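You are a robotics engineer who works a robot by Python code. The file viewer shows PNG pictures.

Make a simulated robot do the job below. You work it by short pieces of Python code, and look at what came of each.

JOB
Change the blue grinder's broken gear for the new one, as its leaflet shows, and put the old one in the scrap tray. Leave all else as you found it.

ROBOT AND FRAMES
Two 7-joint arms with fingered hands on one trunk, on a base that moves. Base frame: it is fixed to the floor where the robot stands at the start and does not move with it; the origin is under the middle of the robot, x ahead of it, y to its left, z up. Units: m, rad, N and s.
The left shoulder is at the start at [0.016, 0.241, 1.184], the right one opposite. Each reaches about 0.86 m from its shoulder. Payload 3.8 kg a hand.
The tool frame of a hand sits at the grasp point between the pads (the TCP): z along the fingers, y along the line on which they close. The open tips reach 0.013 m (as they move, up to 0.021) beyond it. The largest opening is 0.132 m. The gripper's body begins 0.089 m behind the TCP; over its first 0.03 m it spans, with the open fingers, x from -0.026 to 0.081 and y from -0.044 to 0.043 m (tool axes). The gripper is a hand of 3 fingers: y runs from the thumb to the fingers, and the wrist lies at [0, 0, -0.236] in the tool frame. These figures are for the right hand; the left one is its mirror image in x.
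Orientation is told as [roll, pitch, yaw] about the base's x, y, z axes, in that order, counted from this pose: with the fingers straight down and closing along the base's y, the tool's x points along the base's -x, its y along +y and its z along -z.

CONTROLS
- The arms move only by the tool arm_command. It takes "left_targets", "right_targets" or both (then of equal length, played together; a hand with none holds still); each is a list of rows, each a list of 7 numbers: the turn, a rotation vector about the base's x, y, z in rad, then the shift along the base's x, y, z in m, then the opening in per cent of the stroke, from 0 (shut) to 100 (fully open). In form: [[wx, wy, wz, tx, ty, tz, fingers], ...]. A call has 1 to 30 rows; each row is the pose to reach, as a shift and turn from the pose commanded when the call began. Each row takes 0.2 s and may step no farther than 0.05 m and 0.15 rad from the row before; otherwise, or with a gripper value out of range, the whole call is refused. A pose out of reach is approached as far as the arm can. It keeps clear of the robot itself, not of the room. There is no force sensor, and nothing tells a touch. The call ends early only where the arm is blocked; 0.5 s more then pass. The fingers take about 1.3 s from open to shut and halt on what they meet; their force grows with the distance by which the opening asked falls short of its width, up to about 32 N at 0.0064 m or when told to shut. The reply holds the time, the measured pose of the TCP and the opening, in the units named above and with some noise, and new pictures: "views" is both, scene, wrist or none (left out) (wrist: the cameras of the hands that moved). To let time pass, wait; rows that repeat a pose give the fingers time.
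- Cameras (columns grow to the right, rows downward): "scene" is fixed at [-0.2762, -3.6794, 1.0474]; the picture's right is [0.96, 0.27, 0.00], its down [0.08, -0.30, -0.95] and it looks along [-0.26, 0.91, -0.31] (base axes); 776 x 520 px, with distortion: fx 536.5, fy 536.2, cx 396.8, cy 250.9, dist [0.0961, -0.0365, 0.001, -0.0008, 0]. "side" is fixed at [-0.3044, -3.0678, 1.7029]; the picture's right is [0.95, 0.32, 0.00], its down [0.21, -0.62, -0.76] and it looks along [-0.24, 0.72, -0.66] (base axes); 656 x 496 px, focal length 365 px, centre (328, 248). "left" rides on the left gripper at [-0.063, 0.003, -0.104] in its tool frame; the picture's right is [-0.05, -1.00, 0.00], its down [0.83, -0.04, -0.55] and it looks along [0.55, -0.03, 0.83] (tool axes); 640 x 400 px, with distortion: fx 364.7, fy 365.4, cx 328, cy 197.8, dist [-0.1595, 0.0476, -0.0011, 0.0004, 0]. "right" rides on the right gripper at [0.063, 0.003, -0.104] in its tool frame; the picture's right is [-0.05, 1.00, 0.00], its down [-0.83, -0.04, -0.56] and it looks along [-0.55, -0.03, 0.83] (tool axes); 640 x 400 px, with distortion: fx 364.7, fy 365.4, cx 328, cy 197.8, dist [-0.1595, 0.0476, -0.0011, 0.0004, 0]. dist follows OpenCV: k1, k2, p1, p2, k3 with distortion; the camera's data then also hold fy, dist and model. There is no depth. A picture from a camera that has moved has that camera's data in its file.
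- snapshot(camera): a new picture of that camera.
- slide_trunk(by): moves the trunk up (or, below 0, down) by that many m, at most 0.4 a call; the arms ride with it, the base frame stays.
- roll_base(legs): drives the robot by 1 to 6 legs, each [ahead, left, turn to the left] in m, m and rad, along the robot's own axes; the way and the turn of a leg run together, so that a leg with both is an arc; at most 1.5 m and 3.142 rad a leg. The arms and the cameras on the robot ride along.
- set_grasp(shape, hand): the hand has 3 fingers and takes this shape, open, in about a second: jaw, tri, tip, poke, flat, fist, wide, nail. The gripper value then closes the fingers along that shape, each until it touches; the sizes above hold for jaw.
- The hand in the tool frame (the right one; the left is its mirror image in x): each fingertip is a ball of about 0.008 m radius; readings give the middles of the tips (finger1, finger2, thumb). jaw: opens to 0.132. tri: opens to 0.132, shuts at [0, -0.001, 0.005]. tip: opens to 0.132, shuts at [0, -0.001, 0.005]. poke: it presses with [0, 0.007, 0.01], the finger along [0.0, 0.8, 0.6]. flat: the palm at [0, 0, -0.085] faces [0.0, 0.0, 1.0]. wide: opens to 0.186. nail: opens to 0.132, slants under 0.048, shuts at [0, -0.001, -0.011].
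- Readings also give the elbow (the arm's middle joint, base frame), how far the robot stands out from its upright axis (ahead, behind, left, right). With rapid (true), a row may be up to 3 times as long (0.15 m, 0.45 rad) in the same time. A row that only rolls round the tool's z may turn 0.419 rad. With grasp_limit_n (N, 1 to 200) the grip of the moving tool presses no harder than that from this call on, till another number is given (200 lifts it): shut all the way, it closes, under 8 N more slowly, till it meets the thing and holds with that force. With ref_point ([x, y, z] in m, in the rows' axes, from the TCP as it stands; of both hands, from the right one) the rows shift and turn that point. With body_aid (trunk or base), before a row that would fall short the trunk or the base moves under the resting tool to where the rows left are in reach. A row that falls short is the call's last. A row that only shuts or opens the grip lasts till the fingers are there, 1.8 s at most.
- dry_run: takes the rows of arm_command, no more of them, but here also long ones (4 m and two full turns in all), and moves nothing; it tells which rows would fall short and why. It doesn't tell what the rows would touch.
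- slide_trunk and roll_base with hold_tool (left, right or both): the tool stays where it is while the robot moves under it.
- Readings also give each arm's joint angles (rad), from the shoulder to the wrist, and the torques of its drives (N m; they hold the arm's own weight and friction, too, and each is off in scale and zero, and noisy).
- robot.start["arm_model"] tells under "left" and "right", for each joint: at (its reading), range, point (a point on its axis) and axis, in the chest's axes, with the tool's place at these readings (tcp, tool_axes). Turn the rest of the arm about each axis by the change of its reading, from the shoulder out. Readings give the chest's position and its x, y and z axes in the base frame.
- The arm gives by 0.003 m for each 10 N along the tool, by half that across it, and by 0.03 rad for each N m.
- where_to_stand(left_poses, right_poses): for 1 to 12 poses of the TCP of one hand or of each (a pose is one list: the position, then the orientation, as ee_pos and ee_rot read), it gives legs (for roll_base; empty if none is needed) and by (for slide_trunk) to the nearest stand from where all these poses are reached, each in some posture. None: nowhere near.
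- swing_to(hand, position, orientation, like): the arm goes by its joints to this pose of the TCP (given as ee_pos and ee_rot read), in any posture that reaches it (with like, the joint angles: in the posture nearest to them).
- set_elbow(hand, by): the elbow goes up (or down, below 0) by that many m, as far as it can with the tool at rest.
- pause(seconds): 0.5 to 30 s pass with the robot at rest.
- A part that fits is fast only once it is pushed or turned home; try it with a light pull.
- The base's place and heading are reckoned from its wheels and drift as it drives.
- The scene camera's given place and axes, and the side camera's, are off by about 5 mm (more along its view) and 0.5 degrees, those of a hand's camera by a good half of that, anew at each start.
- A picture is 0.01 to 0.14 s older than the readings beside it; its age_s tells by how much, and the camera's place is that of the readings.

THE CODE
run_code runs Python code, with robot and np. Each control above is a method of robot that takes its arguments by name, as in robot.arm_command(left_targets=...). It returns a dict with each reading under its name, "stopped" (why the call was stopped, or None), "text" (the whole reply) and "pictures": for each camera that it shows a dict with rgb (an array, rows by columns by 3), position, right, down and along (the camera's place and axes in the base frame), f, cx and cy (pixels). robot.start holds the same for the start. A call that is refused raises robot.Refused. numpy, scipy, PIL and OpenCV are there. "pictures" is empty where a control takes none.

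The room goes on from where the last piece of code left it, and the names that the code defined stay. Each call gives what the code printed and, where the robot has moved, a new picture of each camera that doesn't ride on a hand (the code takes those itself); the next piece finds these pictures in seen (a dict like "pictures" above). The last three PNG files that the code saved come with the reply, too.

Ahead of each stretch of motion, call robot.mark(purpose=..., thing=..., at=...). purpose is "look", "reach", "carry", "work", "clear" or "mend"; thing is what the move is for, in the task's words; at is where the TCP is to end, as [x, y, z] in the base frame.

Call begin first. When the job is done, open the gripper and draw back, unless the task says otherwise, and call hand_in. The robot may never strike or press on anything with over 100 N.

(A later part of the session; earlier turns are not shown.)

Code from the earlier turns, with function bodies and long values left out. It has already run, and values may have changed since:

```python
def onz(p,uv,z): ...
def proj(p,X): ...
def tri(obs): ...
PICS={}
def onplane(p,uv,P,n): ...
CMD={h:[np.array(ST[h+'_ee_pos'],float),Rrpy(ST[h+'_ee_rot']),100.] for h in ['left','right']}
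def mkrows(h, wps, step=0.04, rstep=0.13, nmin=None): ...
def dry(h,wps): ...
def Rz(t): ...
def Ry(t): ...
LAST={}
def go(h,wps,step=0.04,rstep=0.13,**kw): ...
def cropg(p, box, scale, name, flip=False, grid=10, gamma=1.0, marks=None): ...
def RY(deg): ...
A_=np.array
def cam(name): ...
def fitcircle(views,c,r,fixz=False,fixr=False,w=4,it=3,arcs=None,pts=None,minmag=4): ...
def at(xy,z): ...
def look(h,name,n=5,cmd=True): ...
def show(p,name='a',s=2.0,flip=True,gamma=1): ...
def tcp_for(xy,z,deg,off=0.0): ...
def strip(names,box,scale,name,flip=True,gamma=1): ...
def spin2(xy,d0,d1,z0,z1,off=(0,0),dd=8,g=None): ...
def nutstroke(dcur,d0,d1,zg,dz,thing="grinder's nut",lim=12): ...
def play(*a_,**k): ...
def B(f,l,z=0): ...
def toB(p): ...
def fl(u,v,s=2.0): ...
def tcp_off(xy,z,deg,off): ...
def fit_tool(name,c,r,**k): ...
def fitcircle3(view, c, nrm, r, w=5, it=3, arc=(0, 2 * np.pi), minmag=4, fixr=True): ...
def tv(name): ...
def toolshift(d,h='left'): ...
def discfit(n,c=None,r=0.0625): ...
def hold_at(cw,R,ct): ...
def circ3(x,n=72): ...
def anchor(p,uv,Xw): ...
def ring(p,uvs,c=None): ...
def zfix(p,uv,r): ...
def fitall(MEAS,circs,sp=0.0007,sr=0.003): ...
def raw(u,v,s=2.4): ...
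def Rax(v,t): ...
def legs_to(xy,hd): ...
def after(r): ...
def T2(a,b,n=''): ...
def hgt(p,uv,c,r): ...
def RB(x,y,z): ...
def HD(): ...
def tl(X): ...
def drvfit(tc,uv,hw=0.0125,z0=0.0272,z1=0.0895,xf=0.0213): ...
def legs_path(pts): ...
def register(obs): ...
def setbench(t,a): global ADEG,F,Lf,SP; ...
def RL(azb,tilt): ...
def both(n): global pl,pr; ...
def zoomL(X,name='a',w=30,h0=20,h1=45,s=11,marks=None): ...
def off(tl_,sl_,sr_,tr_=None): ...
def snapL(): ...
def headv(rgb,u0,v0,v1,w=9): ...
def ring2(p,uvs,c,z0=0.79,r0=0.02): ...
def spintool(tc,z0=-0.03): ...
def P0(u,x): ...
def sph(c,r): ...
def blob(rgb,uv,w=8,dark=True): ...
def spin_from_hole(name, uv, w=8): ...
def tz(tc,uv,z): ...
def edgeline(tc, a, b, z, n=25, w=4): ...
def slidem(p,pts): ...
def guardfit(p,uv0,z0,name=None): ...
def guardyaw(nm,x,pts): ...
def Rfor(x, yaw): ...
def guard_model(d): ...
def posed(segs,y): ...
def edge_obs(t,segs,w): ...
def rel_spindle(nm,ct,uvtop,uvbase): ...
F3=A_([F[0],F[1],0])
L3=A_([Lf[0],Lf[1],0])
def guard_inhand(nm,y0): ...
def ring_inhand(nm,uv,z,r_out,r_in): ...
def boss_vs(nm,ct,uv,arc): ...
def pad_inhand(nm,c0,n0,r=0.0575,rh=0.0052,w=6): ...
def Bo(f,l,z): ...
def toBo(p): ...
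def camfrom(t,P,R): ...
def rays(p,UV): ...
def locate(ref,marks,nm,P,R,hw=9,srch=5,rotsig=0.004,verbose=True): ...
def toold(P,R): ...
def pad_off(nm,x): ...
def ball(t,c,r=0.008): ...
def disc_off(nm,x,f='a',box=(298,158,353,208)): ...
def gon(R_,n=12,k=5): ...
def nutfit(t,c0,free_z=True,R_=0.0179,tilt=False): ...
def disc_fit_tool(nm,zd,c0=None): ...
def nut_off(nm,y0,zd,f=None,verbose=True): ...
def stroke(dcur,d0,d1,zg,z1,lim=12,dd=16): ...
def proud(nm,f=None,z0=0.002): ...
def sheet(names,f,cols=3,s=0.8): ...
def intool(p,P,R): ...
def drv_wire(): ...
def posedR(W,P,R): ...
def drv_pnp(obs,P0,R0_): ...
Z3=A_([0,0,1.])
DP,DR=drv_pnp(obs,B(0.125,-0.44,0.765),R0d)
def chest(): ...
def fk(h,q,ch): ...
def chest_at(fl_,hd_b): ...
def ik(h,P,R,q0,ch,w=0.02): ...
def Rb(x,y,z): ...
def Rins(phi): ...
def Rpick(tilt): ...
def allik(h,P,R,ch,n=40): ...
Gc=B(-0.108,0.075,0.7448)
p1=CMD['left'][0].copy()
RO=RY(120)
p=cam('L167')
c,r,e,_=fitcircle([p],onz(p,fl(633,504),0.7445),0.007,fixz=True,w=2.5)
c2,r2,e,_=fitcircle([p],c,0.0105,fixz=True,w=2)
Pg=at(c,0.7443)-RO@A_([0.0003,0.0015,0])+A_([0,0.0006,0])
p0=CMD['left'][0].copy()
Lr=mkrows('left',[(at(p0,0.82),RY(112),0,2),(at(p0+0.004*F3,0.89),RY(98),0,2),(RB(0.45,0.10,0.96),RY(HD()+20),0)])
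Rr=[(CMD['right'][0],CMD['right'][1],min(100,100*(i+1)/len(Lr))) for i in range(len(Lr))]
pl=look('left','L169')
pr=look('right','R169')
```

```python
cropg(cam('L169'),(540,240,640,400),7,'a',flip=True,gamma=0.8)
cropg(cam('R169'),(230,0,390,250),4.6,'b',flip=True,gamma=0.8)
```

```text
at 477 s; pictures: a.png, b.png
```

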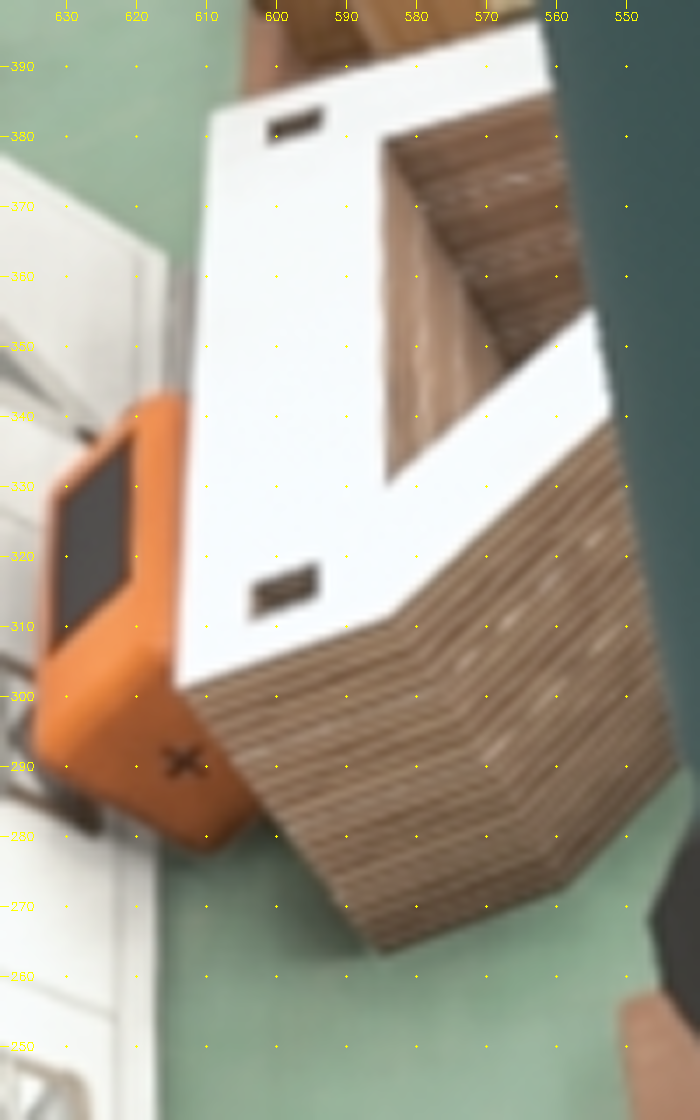

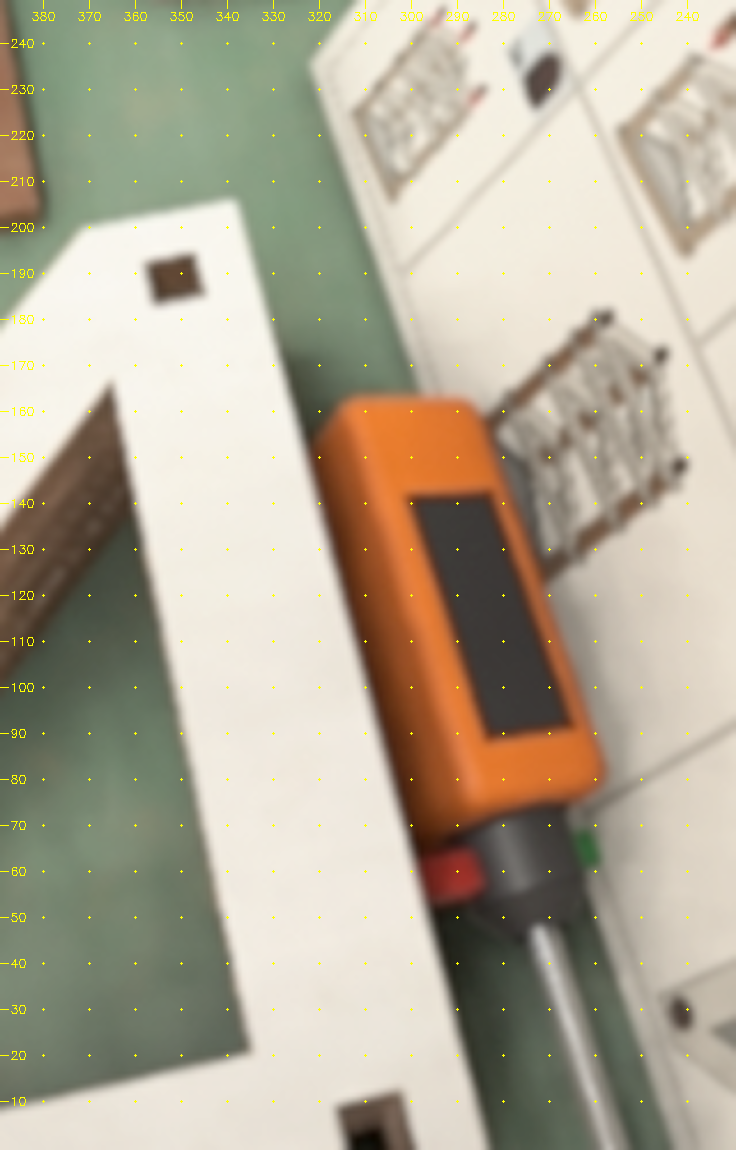

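```python
pL,pR=cam('L169'),cam('R169')
FR={}
for nm_,uL,uR in(('tipback',(614.5,301.2),(337.8,206.3)),('tipfront',(583.7,311),(371.7,200.3)),('innerA',(584.3,330),(365,167)),('innerB',(584.7,379.8),(334.8,20.7)),('holeA',(598.7,315),(351.3,188.8)),('plate1',(620.8,316.8),(301,141.7)),('plate2',(632,306.5),(282.7,142.3)),('plate3',(620.6,338),(283.5,88.7)),('plate4',(631.5,327.5),(264.7,91.7))):
    X,res=tri([(pL,uL),(pR,uR)]); FR[nm_]=toB(X); print(nm_,np.round(toB(X),4),res)
ztop=np.mean([FR[k_][2] for k_ in('tipback','tipfront','innerA','innerB','holeA')]); print(ztop)
print('back corner far',toB(onz(pL,(609.3,383.3),ztop)),'back edge',toB(onz(pR,(283,0),ztop)),'foot of tipback',toB(onz(pL,(585,263.3),0.721)))
print('leaflet foot',toB(onz(pR,(322,235),0.724)),toB(onz(pR,(298.5,164),0.724)),toB(onz(pR,(244,0),0.724)),toB(onz(pL,(617,250),0.724)),toB(onz(pL,(616,363),0.724)))
obs=[(pR,(0.02,0.013,0.032),(301,141.7)),(pR,(0.02,-0.013,0.032),(282.7,142.3)),(pR,(0.02,0.013,0.0966),(283.5,88.7)),(pR,(0.02,-0.013,0.0966),(264.7,91.7)),(pR,('axis',0.14,0.16),(270,45)),(pR,('axis',0.17,0.19),(256.2,2)),
     (pL,(0.02,0.013,0.032),(620.8,316.8)),(pL,(0.02,-0.013,0.032),(632,306.5)),(pL,(0.02,0.013,0.0966),(620.6,338)),(pL,(0.02,-0.013,0.0966),(631.5,327.5)),(pL,(0,0,0),(613.2,290.6))]
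DP,DR=drv_pnp(obs,DP,DR); DB=toB(DP); DRB=np.stack([F3,L3,Z3])@DR
print('top end',toB(DP),'cone',toB(DP+DR[:,2]*0.138),'tip',toB(DP+DR[:,2]*0.224)); print('axes in bench',np.round(DRB,3))
# leaflet plane from its left edge and foot
Xf=onz(pR,(322,235),0.724); print('left edge',[np.round(toB(onplane(pR,fl(*u),Xf,L3)),3) for u in((760,165),(880,15))])
```

```text
tipback [ 0.1111 -0.3391  0.7919] [array([ 0.3, -0.1]), array([ 0.3, -0.2])]
tipfront [ 0.0707 -0.3378  0.7914] [array([ 0.2, -0.1]), array([ 0.2, -0.1])]
innerA [ 0.0704 -0.3837  0.7919] [array([ 0.3, -0.1]), array([ 0.3, -0.1])]
innerB [ 0.0689 -0.5389  0.7916] [array([ 0.2, -0.1]), array([ 0.4, -0.2])]
holeA [ 0.0907 -0.3591  0.7915] [array([ 0.4, -0.1]), array([ 0.4, -0.2])]
plate1 [ 0.1348 -0.4205  0.771 ] [array([ 0.3, -0.1]), array([ 0.3, -0.2])]
plate2 [ 0.1573 -0.4207  0.7614] [array([ 0.4, -0.1]), array([ 0.3, -0.2])]
plate3 [ 0.1368 -0.4831  0.7702] [array([ 0., -0.]), array([ 0., -0.])]
plate4 [ 0.1597 -0.4822  0.7601] [array([-0.1,  0. ]), array([-0.2,  0.1])]
0.7916695345558783
back corner far [ 0.109  -0.5793  0.7917] back edge [ 0.1099 -0.5672  0.7917] foot of tipback [ 0.1103 -0.3396  0.721 ]
leaflet foot [ 0.1548 -0.247   0.724 ] [ 0.1559 -0.3702  0.724 ] [ 0.1589 -0.5752  0.724 ] [ 0.1557 -0.3325  0.724 ] [ 0.163  -0.6713  0.724 ]
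res [ 0.8  0.5  0.4  1.  -0.  -0.9 -0.7 -0.9 -0.3  0.2  0.1 -0.2  0.4 -1.6 -0.   0.7 -0.   0.2  0.2  0.2]
top end [ 0.1368 -0.3874  0.7478] cone [ 0.1412 -0.5253  0.747 ] tip [ 0.144  -0.6113  0.7465]
axes in bench [[ 0.421 -0.907  0.032]
 [ 0.008 -0.032 -0.999]
 [ 0.907  0.421 -0.006]]
left edge [array([ 0.233, -0.247,  0.861]), array([ 0.288, -0.247,  0.955])]
at 477 s; pictures: none, as the robot has not moved
```

```python
legs=legs_path([(B(-0.44,-0.52,0)[:2],np.radians(45)),(B(-0.345,-0.90,0)[:2],np.radians(-18+ADEG))]); print(legs)
robot.mark(purpose='carry',thing="old gear",at=list(B(0.34,-0.945,0.748)))
r=robot.roll_base(legs=legs); after(r); print(r['text'][:300]); print(LAST['left_fingertips'])
pl=look('left','L170',cmd=False); show(pl,'a',2.0,gamma=0.8)
pr=look('right','R170',cmd=False); show(pr,'b',2.0,gamma=0.8)
```

```text
[[-0.18537639800438044, -0.14223944103221461, -0.2016018366025517], [0.05845600030576073, -0.3988286704462432, -0.8272099212989925]]
None base [0.3886, -0.606, -0.073] bench [-0.363 -0.904  0.   ] chest [0.3739, -0.6025, 1.1824] [0.9896, -0.0686, -0.1268]
left [0.8476, -0.535, 0.9599] [-0.001, 0.004, 0.278] [ 0.098 -0.959  0.96 ] 0.0119 [1.438, 0.794, -1.103, 1.737, -1.635, 1.662, -0.005] elbow [ 0.064 -0.662  1.169]
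right [0.5509, -1.0783, 1.0417] [-0.002, 0.0, 0.598] [-0.334 -1.402  1.042] 0.1317 [1.066, 2.477, -1.131, 2.354, 2.059, -1.201, -2.075] elbow [-0.608 -1.326  1.373]
time: 482.8
left_ee_pos: [0.8476, -0.535, 0.9599]
left_ee_rot: [-0.001, 0.004, 0.278]
left_width: 0.0119
left_shape: jaw
left_fingertips: [[-0.012, 0.0135, 0.0048], [0.012, 0.0123, 0.0045], [-0.0001, -0.0159, 0.0043]]
left_joint angles: [1.438, 0.794, -1.103, 1.737, -1.635, 1.662, -0.005]
left_joint
[[-0.012, 0.0135, 0.0048], [0.012, 0.0123, 0.0045], [-0.0001, -0.0159, 0.0043]]
at 483 s; pictures: scene, side, a.png, b.png
```

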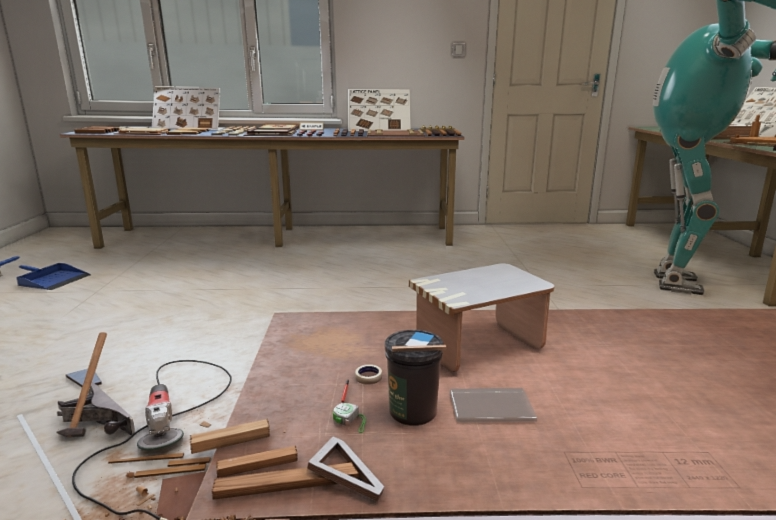

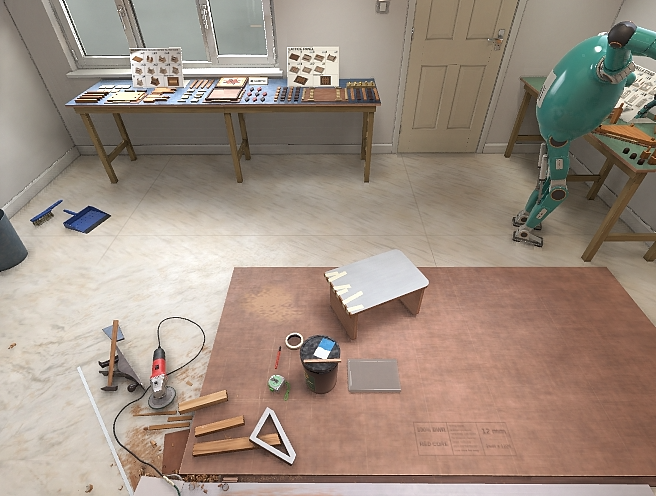

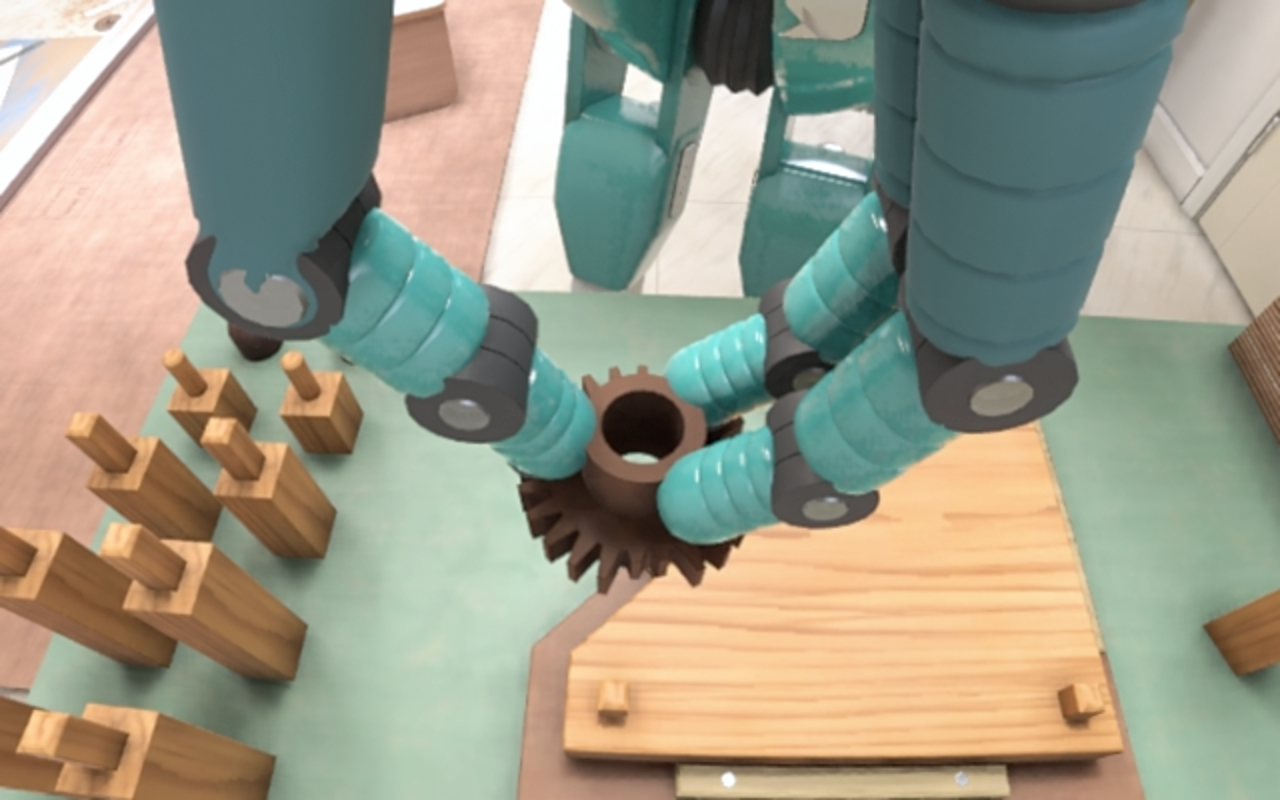

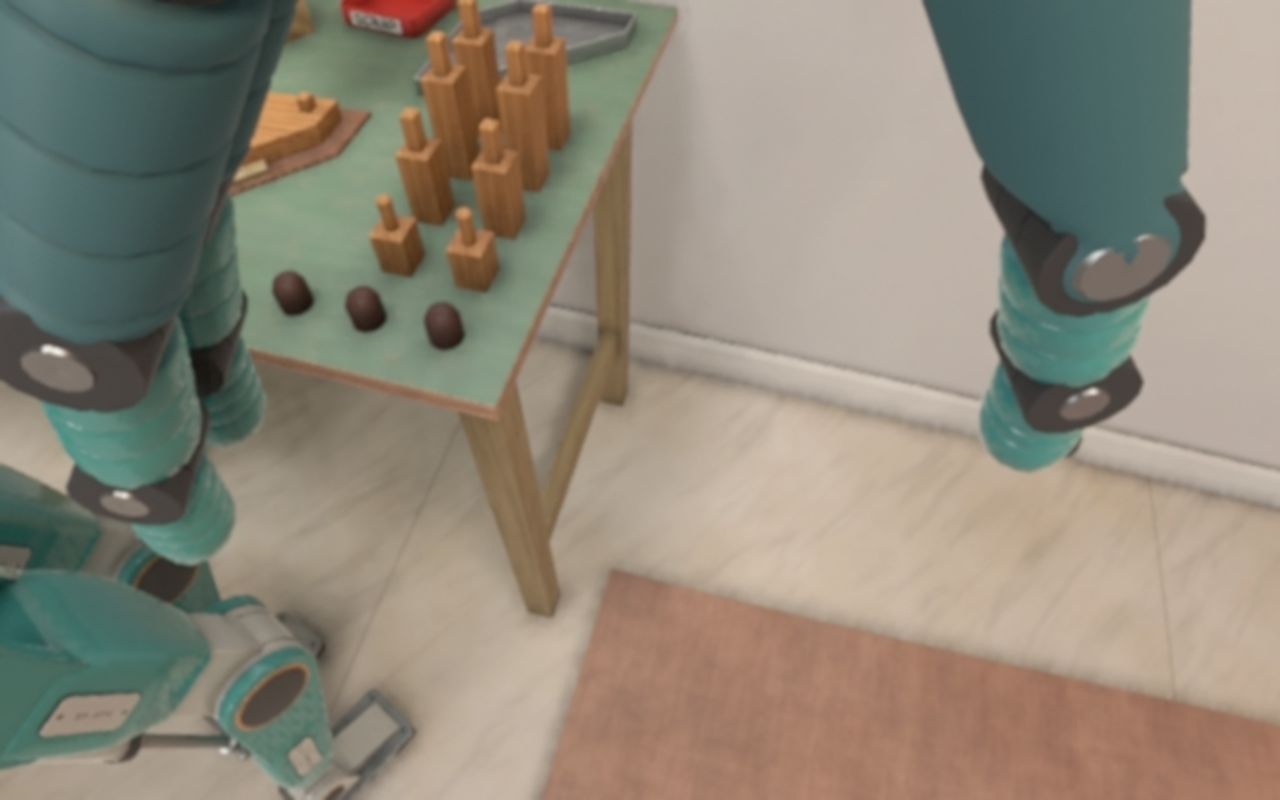

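```python
p=cam('L170'); print('front edge',[np.round(toB(onz(p,fl(*u),0.721)),3) for u in((520,291),(700,296),(1100,316),(1235,324))],'post foot',np.round(toB(onz(p,fl(1237,675),0.721)),3))
p=cam('R170'); print('front edge',[np.round(toB(onz(p,fl(*u),0.721)),3) for u in((260,352),(497,408))],'tray',np.round(toB(onz(p,fl(410,36),0.722)),3))
def RT(az,tilt): return Rz(np.radians(az+ADEG))@Ry(-np.radians(tilt))@RY(0)
RTR=RT(-20,28); ch=chest(); q=A_(LAST['left_joint angles'])
for P in(B(0.30,-0.935,0.87),B(0.34,-0.945,0.75)):
    q,e,er=ik('left',P,RTR,q,ch); print(np.round(q,2),e,[np.round(toB(x),3) for x in fk('left',q,ch)[2][3:6]])
r=dry('left',[(B(0.30,-0.935,0.87),RTR,0),(B(0.34,-0.945,0.75),RTR,0)])
```

```text
front edge [array([-0.151, -1.04 ,  0.721]), array([-0.153, -0.925,  0.721]), array([-0.156, -0.653,  0.721]), array([-0.157, -0.548,  0.721])] post foot [ 0.08  -0.652  0.721]
front edge [array([-0.152, -1.064,  0.721]), array([-0.149, -1.26 ,  0.721])] tray [ 0.295 -0.973  0.722]
[ 1.33  0.83 -1.29  1.4  -2.1   1.08 -0.6 ] 0.0001693643247381947 [array([ 0.058, -0.638,  1.138]), array([ 0.12 , -0.713,  1.116]), array([ 0.196, -0.897,  1.079])]
[ 1.23  0.54 -1.32  0.85 -2.09  0.81 -0.83] 0.00035033996966034905 [array([ 0.041, -0.709,  1.07 ]), array([ 0.118, -0.759,  1.031]), array([ 0.236, -0.907,  0.959])]
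every row is in reach
left fingertips at the last pose, as now bent (base frame): [[1.091, -0.446, 0.75], [1.07, -0.444, 0.739], [1.077, -0.473, 0.746]]
at 483 s; pictures: scene, side
```

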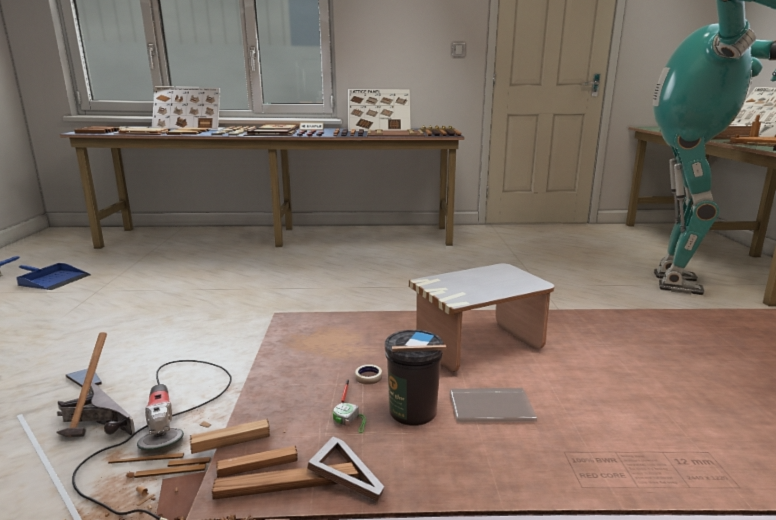

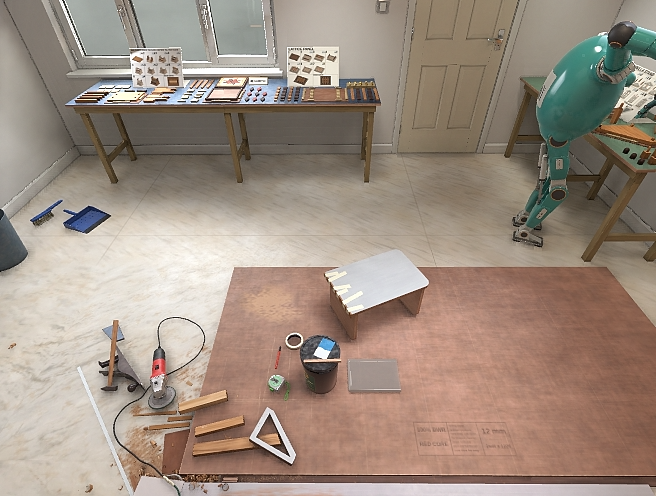

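```python
RTR=RT(-20,22)
go('left',[(B(0.27,-0.945,0.91),RTR,0),(B(0.33,-0.94,0.83),RTR,0,3)])
pl=look('left','L171'); show(pl,'a',2.0,gamma=0.8); print(LAST['left_fingertips'])
```

```text
left t 485.0 pos [ 1.0642 -0.4571  0.8287] rot [-0.002 -0.385 -0.077] err mm [-2.  -2.5 -1.3] rerr [-0.002 -0.001 -0.001] w 0.0122 
  q [1.306, 0.66, -1.222, 1.035, -1.995, 1.072, -0.864] 
  tau [17.25, 7.71, 7.11, 1.22, -0.29, -0.35, -0.14]
[[-0.012, 0.0135, 0.0048], [0.012, 0.0123, 0.0045], [-0.0001, -0.0159, 0.0043]]
at 485 s; pictures: scene, side, a.png
```

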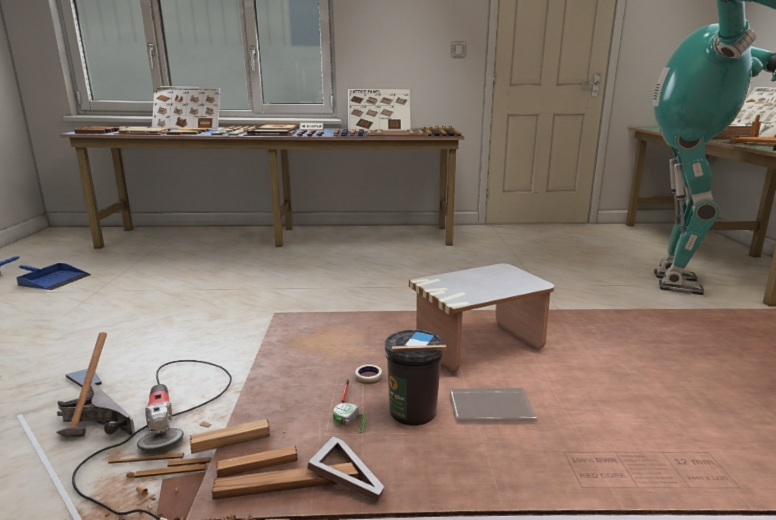

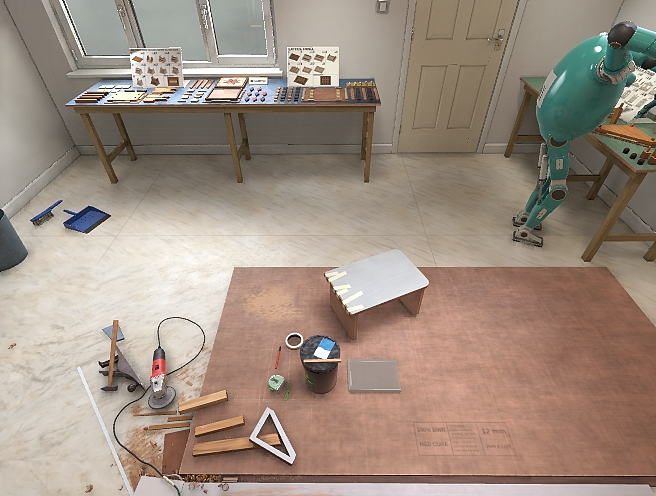

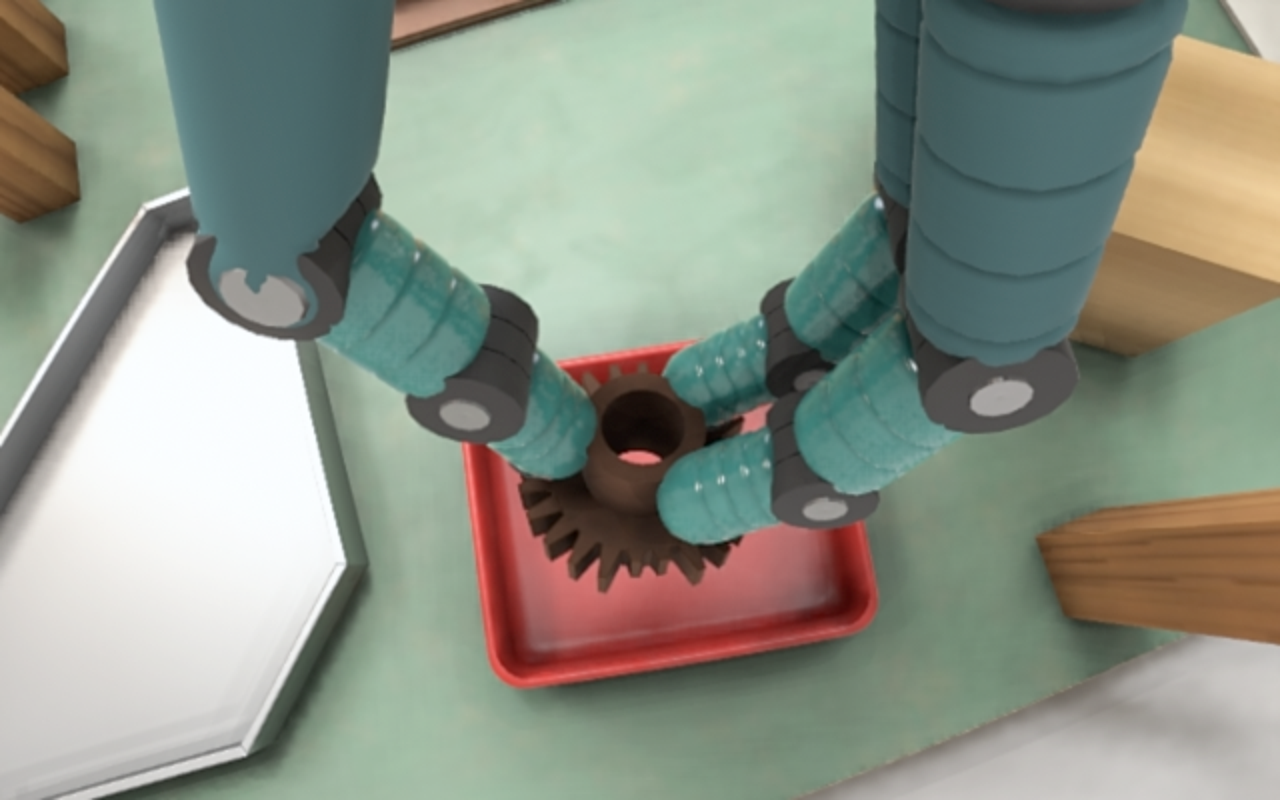

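```python
p=cam('L171')
for nm_,u,z in(('far right',(880,622),0.743),('far left',(497,690),0.743),('left edge',(463,445),0.743),('near edge',(560,361),0.743),('near edge',(695,340),0.743),('right edge',(864,525),0.743),('stand foot',(1130,356),0.721),('stand foot',(1075,338),0.721),('stand top',(1280,286),0.7895),('stand top',(1112,230),0.7895),('stand top',(1180,35),0.7895),('post foot',(1037,535),0.721),('post foot',(1070,618),0.721),('leaflet',(1262,58),0.722)):
    print(nm_,np.round(toB(onz(p,fl(*u),z)),4))
```

```text
far right [ 0.3901 -0.887   0.743 ]
far left [ 0.375  -0.9962  0.743 ]
left edge [ 0.305  -0.9867  0.743 ]
near edge [ 0.2892 -0.9521  0.743 ]
near edge [ 0.2953 -0.9115  0.743 ]
right edge [ 0.3627 -0.8821  0.743 ]
stand foot [ 0.3406 -0.7612  0.721 ]
stand foot [ 0.3283 -0.779   0.721 ]
stand top [ 0.339  -0.764   0.7895]
stand top [ 0.3113 -0.8049  0.7895]
stand top [ 0.2614 -0.7529  0.7895]
post foot [ 0.3859 -0.8204  0.721 ]
post foot [ 0.4147 -0.8194  0.721 ]
leaflet [ 0.244  -0.6431  0.722 ]
at 485 s; pictures: none, as the robot has not moved
```

```python
Pt=B(0.3285,-0.932,0.7565)+A_([0.001,0.0015,0])
go('left',[(Pt+[0,0,0.012],None,0,2),(Pt,None,0,2)])
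pl=look('left','L172'); show(pl,'a',2.0,gamma=0.8)
robot.mark(purpose='clear',thing="old gear",at=list(Pt+[0,0,0.12]))
go('left',[(None,None,34,1),(None,None,34,1)],quiet=True)
go('left',[(Pt+[0,0,0.03],None,36,1),(Pt+[0,0,0.08]-0.01*F3,None,40,2)])
pl=look('left','L173'); show(pl,'b',2.0,gamma=0.8)
```

```text
left t 486.2 pos [ 1.062  -0.4465  0.7563] rot [ 0.    -0.383 -0.076] err mm [-1.6 -0.7 -0.2] rerr [0.    0.001 0.001] w 0.0122 
  q [1.222, 0.567, -1.248, 0.866, -2.016, 0.932, -0.929] 
  tau [17.16, 7.25, 5.81, 1.04, -0.24, -0.37, -0.18]
left t 488.9 pos [ 1.0538 -0.454   0.8367] rot [ 0.002 -0.384 -0.075] err mm [-0.1 -5.6  0.2] rerr [ 0.002 -0.     0.002] w 0.0521 
  q [1.3, 0.709, -1.23, 1.129, -2.004, 1.087, -0.813] 
  tau [16.79, 7.1, 7.77, 0.35, -0.12, -0.12, -0.26]
at 489 s; pictures: scene, side, a.png, b.png
```

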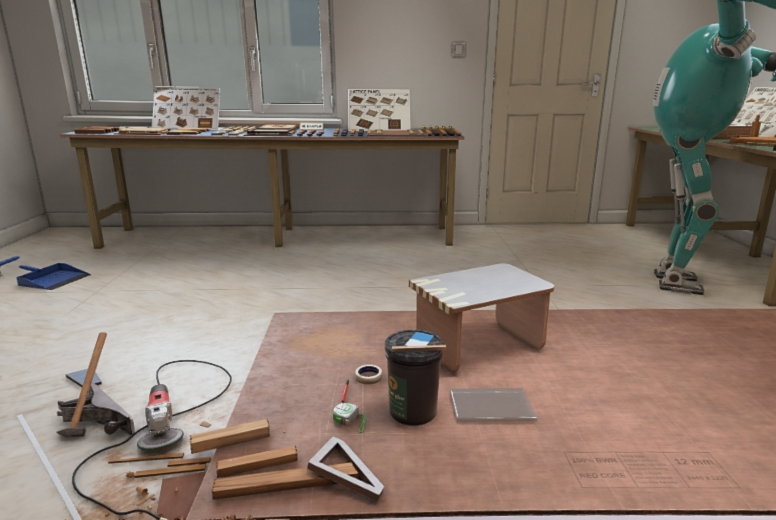

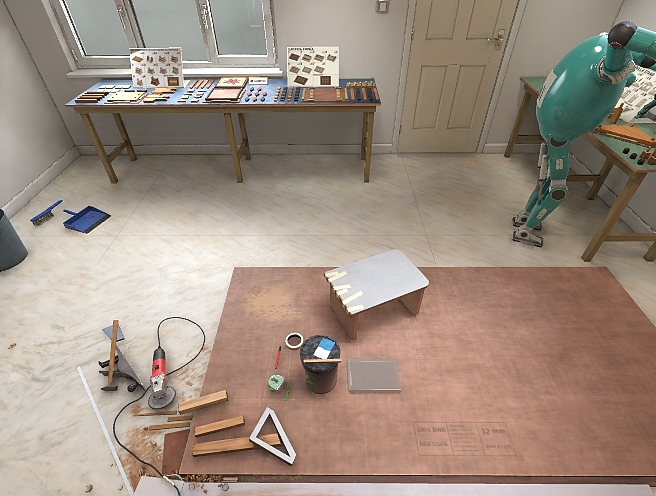

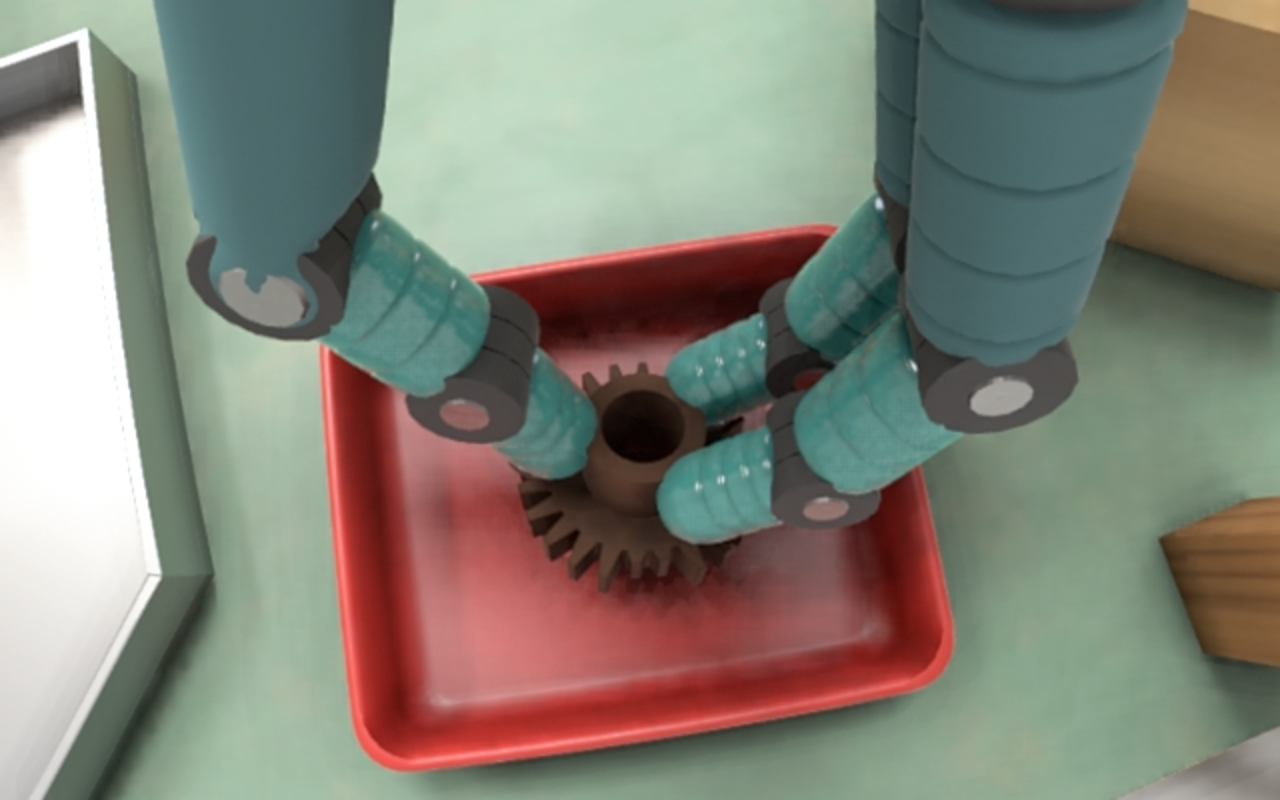

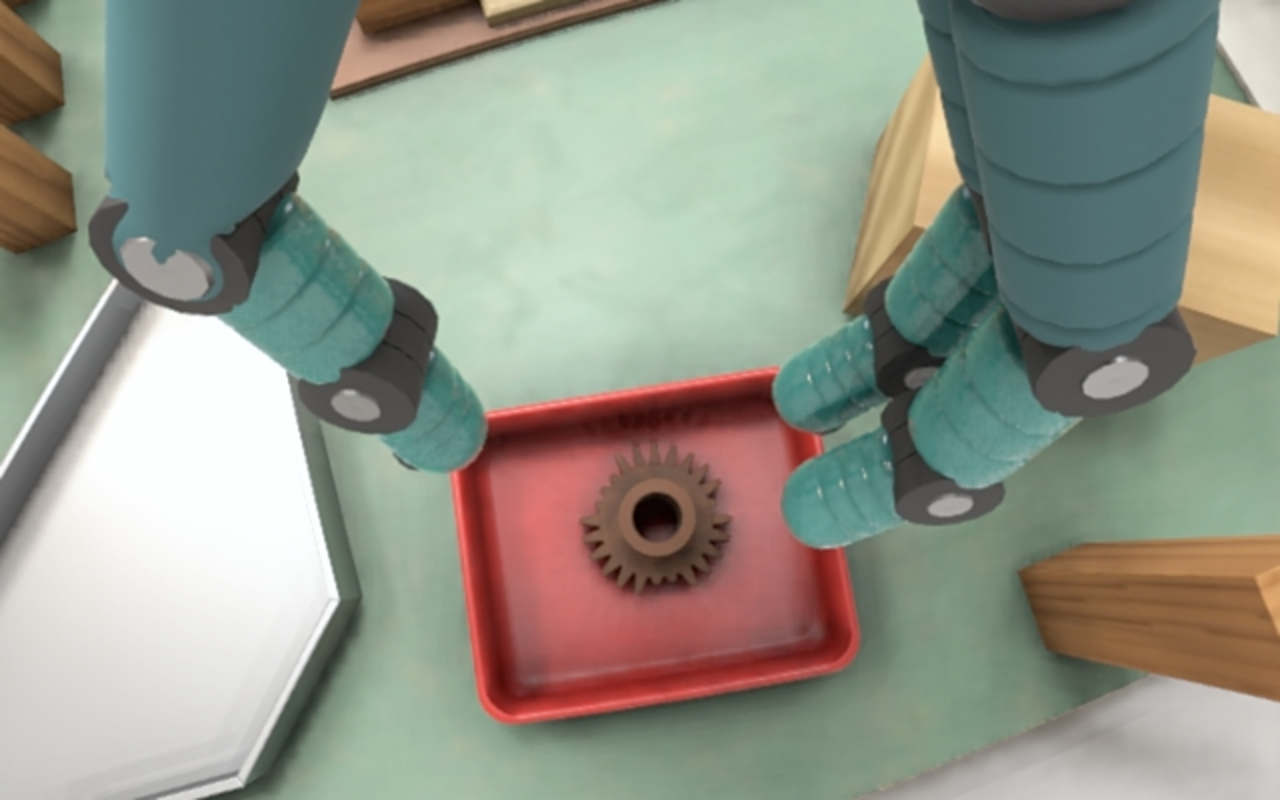

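```python
DPw=B(*DB); DRw=np.stack([F3,L3,Z3],1)@DRB; Pk=DPw+DRw[:,2]*0.0683
robot.mark(purpose='mend',thing="powered screwdriver",at=list(Pk))
W2=B(0.19,-0.77,0.95); R2=RY(85)
q=camfrom(tv('L173'),W2,R2); u=proj(q,B(0.283,-0.785,0.7895))[0]; print('display',(639-u[0])*2,(399-u[1])*2)
go('left',[(B(0.27,-0.89,0.91),RT(5,10),50),(W2,R2,60)])
pl=look('left','L174'); show(pl,'a',2.0,gamma=0.8)
```

```text
display 367.3589731860276 691.5996781317826
left t 492.1 pos [ 0.8863 -0.3294  0.9485] rot [0.    0.001 1.484] err mm [ 0.7 -0.9 -1.5] rerr [-0.001  0.     0.   ] w 0.0782 
  q [1.22, 1.213, -0.984, 1.693, -1.607, 1.599, 0.716] 
  tau [13.29, 8.39, 8.63, -0.26, -0.04, 0.09, -0.21]
at 492 s; pictures: scene, side, a.png
```

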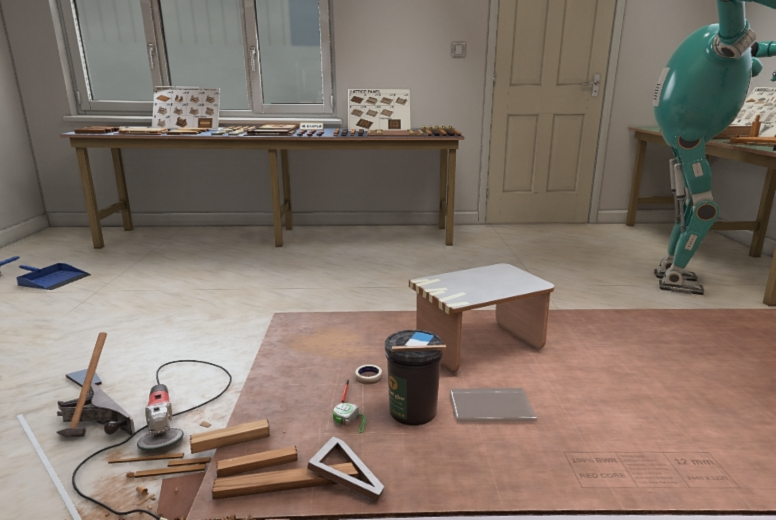

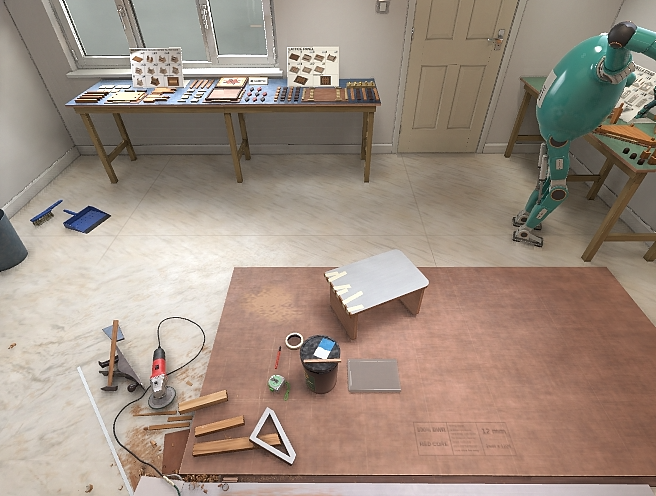

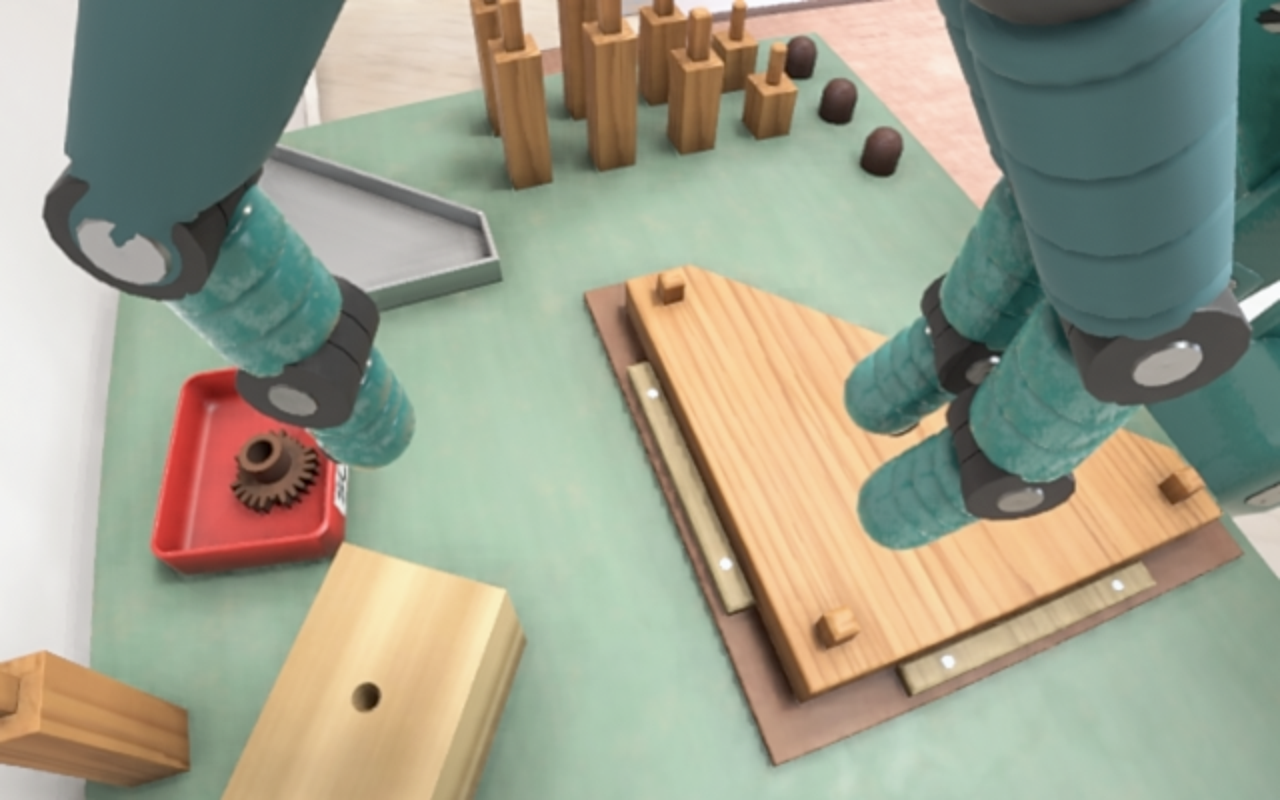

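```python
p=cam('L174'); X,res=tri([(p,fl(343,543)),(cam('L173'),fl(925,228))]); print('corner',toB(X),res)
HOLE,rh,e,_=fitcircle([p],onz(p,fl(366,696),0.7895),0.005,fixz=True,w=2.5); print('hole',HOLE,toB(HOLE),rh,e)
SC=[onz(p,fl(343,543),0.7895),onz(p,fl(507,589),0.7895),onz(cam('L173'),fl(1277,333),0.7895)]; print([np.round(toB(c),4) for c in SC],np.linalg.norm(SC[0]-SC[1]),np.linalg.norm(SC[0]-SC[2]))
v=toB(SC[2])-toB(SC[0]); print('long side angle',np.degrees(np.arctan2(v[1],v[0])))
print('peg',toB(onz(p,fl(840,620),0.76)))
# hover over the driver
def Rpick2(axis,tilt):
    y=A_([axis[0],axis[1],0.]); y/=np.linalg.norm(y); x0=np.cross(y,[0,0,-1.]); t=np.radians(tilt); z=-np.cos(t)*Z3-np.sin(t)*x0; return np.stack([np.cross(y,z),y,z],1)
RPK=Rpick2(DRw[:,2],5); print(np.round(np.stack([F3,L3,Z3])@RPK,3))
Ph=Pk-RPK[:,2]*0.115
wps=[(B(0.14,-0.62,0.95),RY(150),80),(Ph+[0,0,0.04]-0.02*L3,RPK,100),(Ph,RPK,100,2)]
q=A_(LAST['left_joint angles']); ch=chest()
for P,R,_ in [w[:3] for w in wps]+[(Pk,RPK,0)]:
    q,e,er=ik('left',P,R,q,ch); print(np.round(q,2),round(e,2),[np.round(toB(x),3) for x in fk('left',q,ch)[2][3:6:2]])
```

```text
corner [ 0.2847 -0.8454  0.7916] [array([ 1.3, -1.1]), array([1.9, 1.6])]
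hole [ 0.9798 -0.3175  0.7895] [ 0.2837 -0.7847  0.7895] 0.005183793659926876 0.05864036088713441
[array([ 0.2842, -0.8472,  0.7895]), array([ 0.2251, -0.8097,  0.7895]), array([ 0.3407, -0.7568,  0.7895])] 0.07003668218536568 0.10659575254868847
long side angle 57.9892236320034
peg [ 0.0982 -0.7649  0.76  ]
[[ 0.996  0.032 -0.087]
 [ 0.032 -0.999 -0.003]
 [-0.087  0.    -0.996]]
[ 1.03  1.71 -1.03  1.92 -1.44  1.36  1.61] 0.0 [array([-0.078, -0.424,  1.245]), array([ 0.14 , -0.62 ,  1.186])]
[ 0.88  1.78 -1.15  1.57 -1.28  1.25  1.93] 0.0 [array([-0.101, -0.41 ,  1.248]), array([ 0.17 , -0.475,  1.137])]
[ 0.82  1.73 -1.18  1.49 -1.28  1.16  1.86] 0.0 [array([-0.094, -0.41 ,  1.232]), array([ 0.17 , -0.455,  1.097])]
[ 0.7   1.54 -1.25  1.36 -1.34  0.96  1.85] 0.0 [array([-0.073, -0.421,  1.168]), array([ 0.16 , -0.455,  0.983])]
at 492 s; pictures: none, as the robot has not moved
```

```python
go('left',wps)
r=robot.set_grasp(shape='wide',hand='left'); LAST.clear(); LAST.update(r); CMD['left'][2]=100.
print(r['left_width'],r['left_fingertips'],r['left_ee_pos'],CMD['left'][0],'elbow',toB(A_(r['left_elbow'])))
pl=look('left','L175'); show(pl,'a',2.0,gamma=0.8)
```

```text
left t 496.1 pos [ 0.7607 -0.0386  0.8611] rot [ 0.001 -0.092 -2.84 ] err mm [-0.7 -2.2 -0.8] rerr [-0.002  0.004 -0.003] w 0.1315 
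  q [0.691, 1.723, -1.028, 1.497, -1.309, 1.192, 1.876] 
  tau [6.61, 16.21, 7.25, -1.81, 0.02, -0.01, -0.17]
0.1837 [[-0.0119, 0.1018, -0.0118], [0.0117, 0.0992, -0.0098], [0.0004, -0.1022, -0.0149]] [0.7594, -0.0378, 0.8634] [ 0.7614 -0.0364  0.8619] elbow [-0.0986 -0.406   1.2272]
at 497 s; pictures: scene, side, a.png
```

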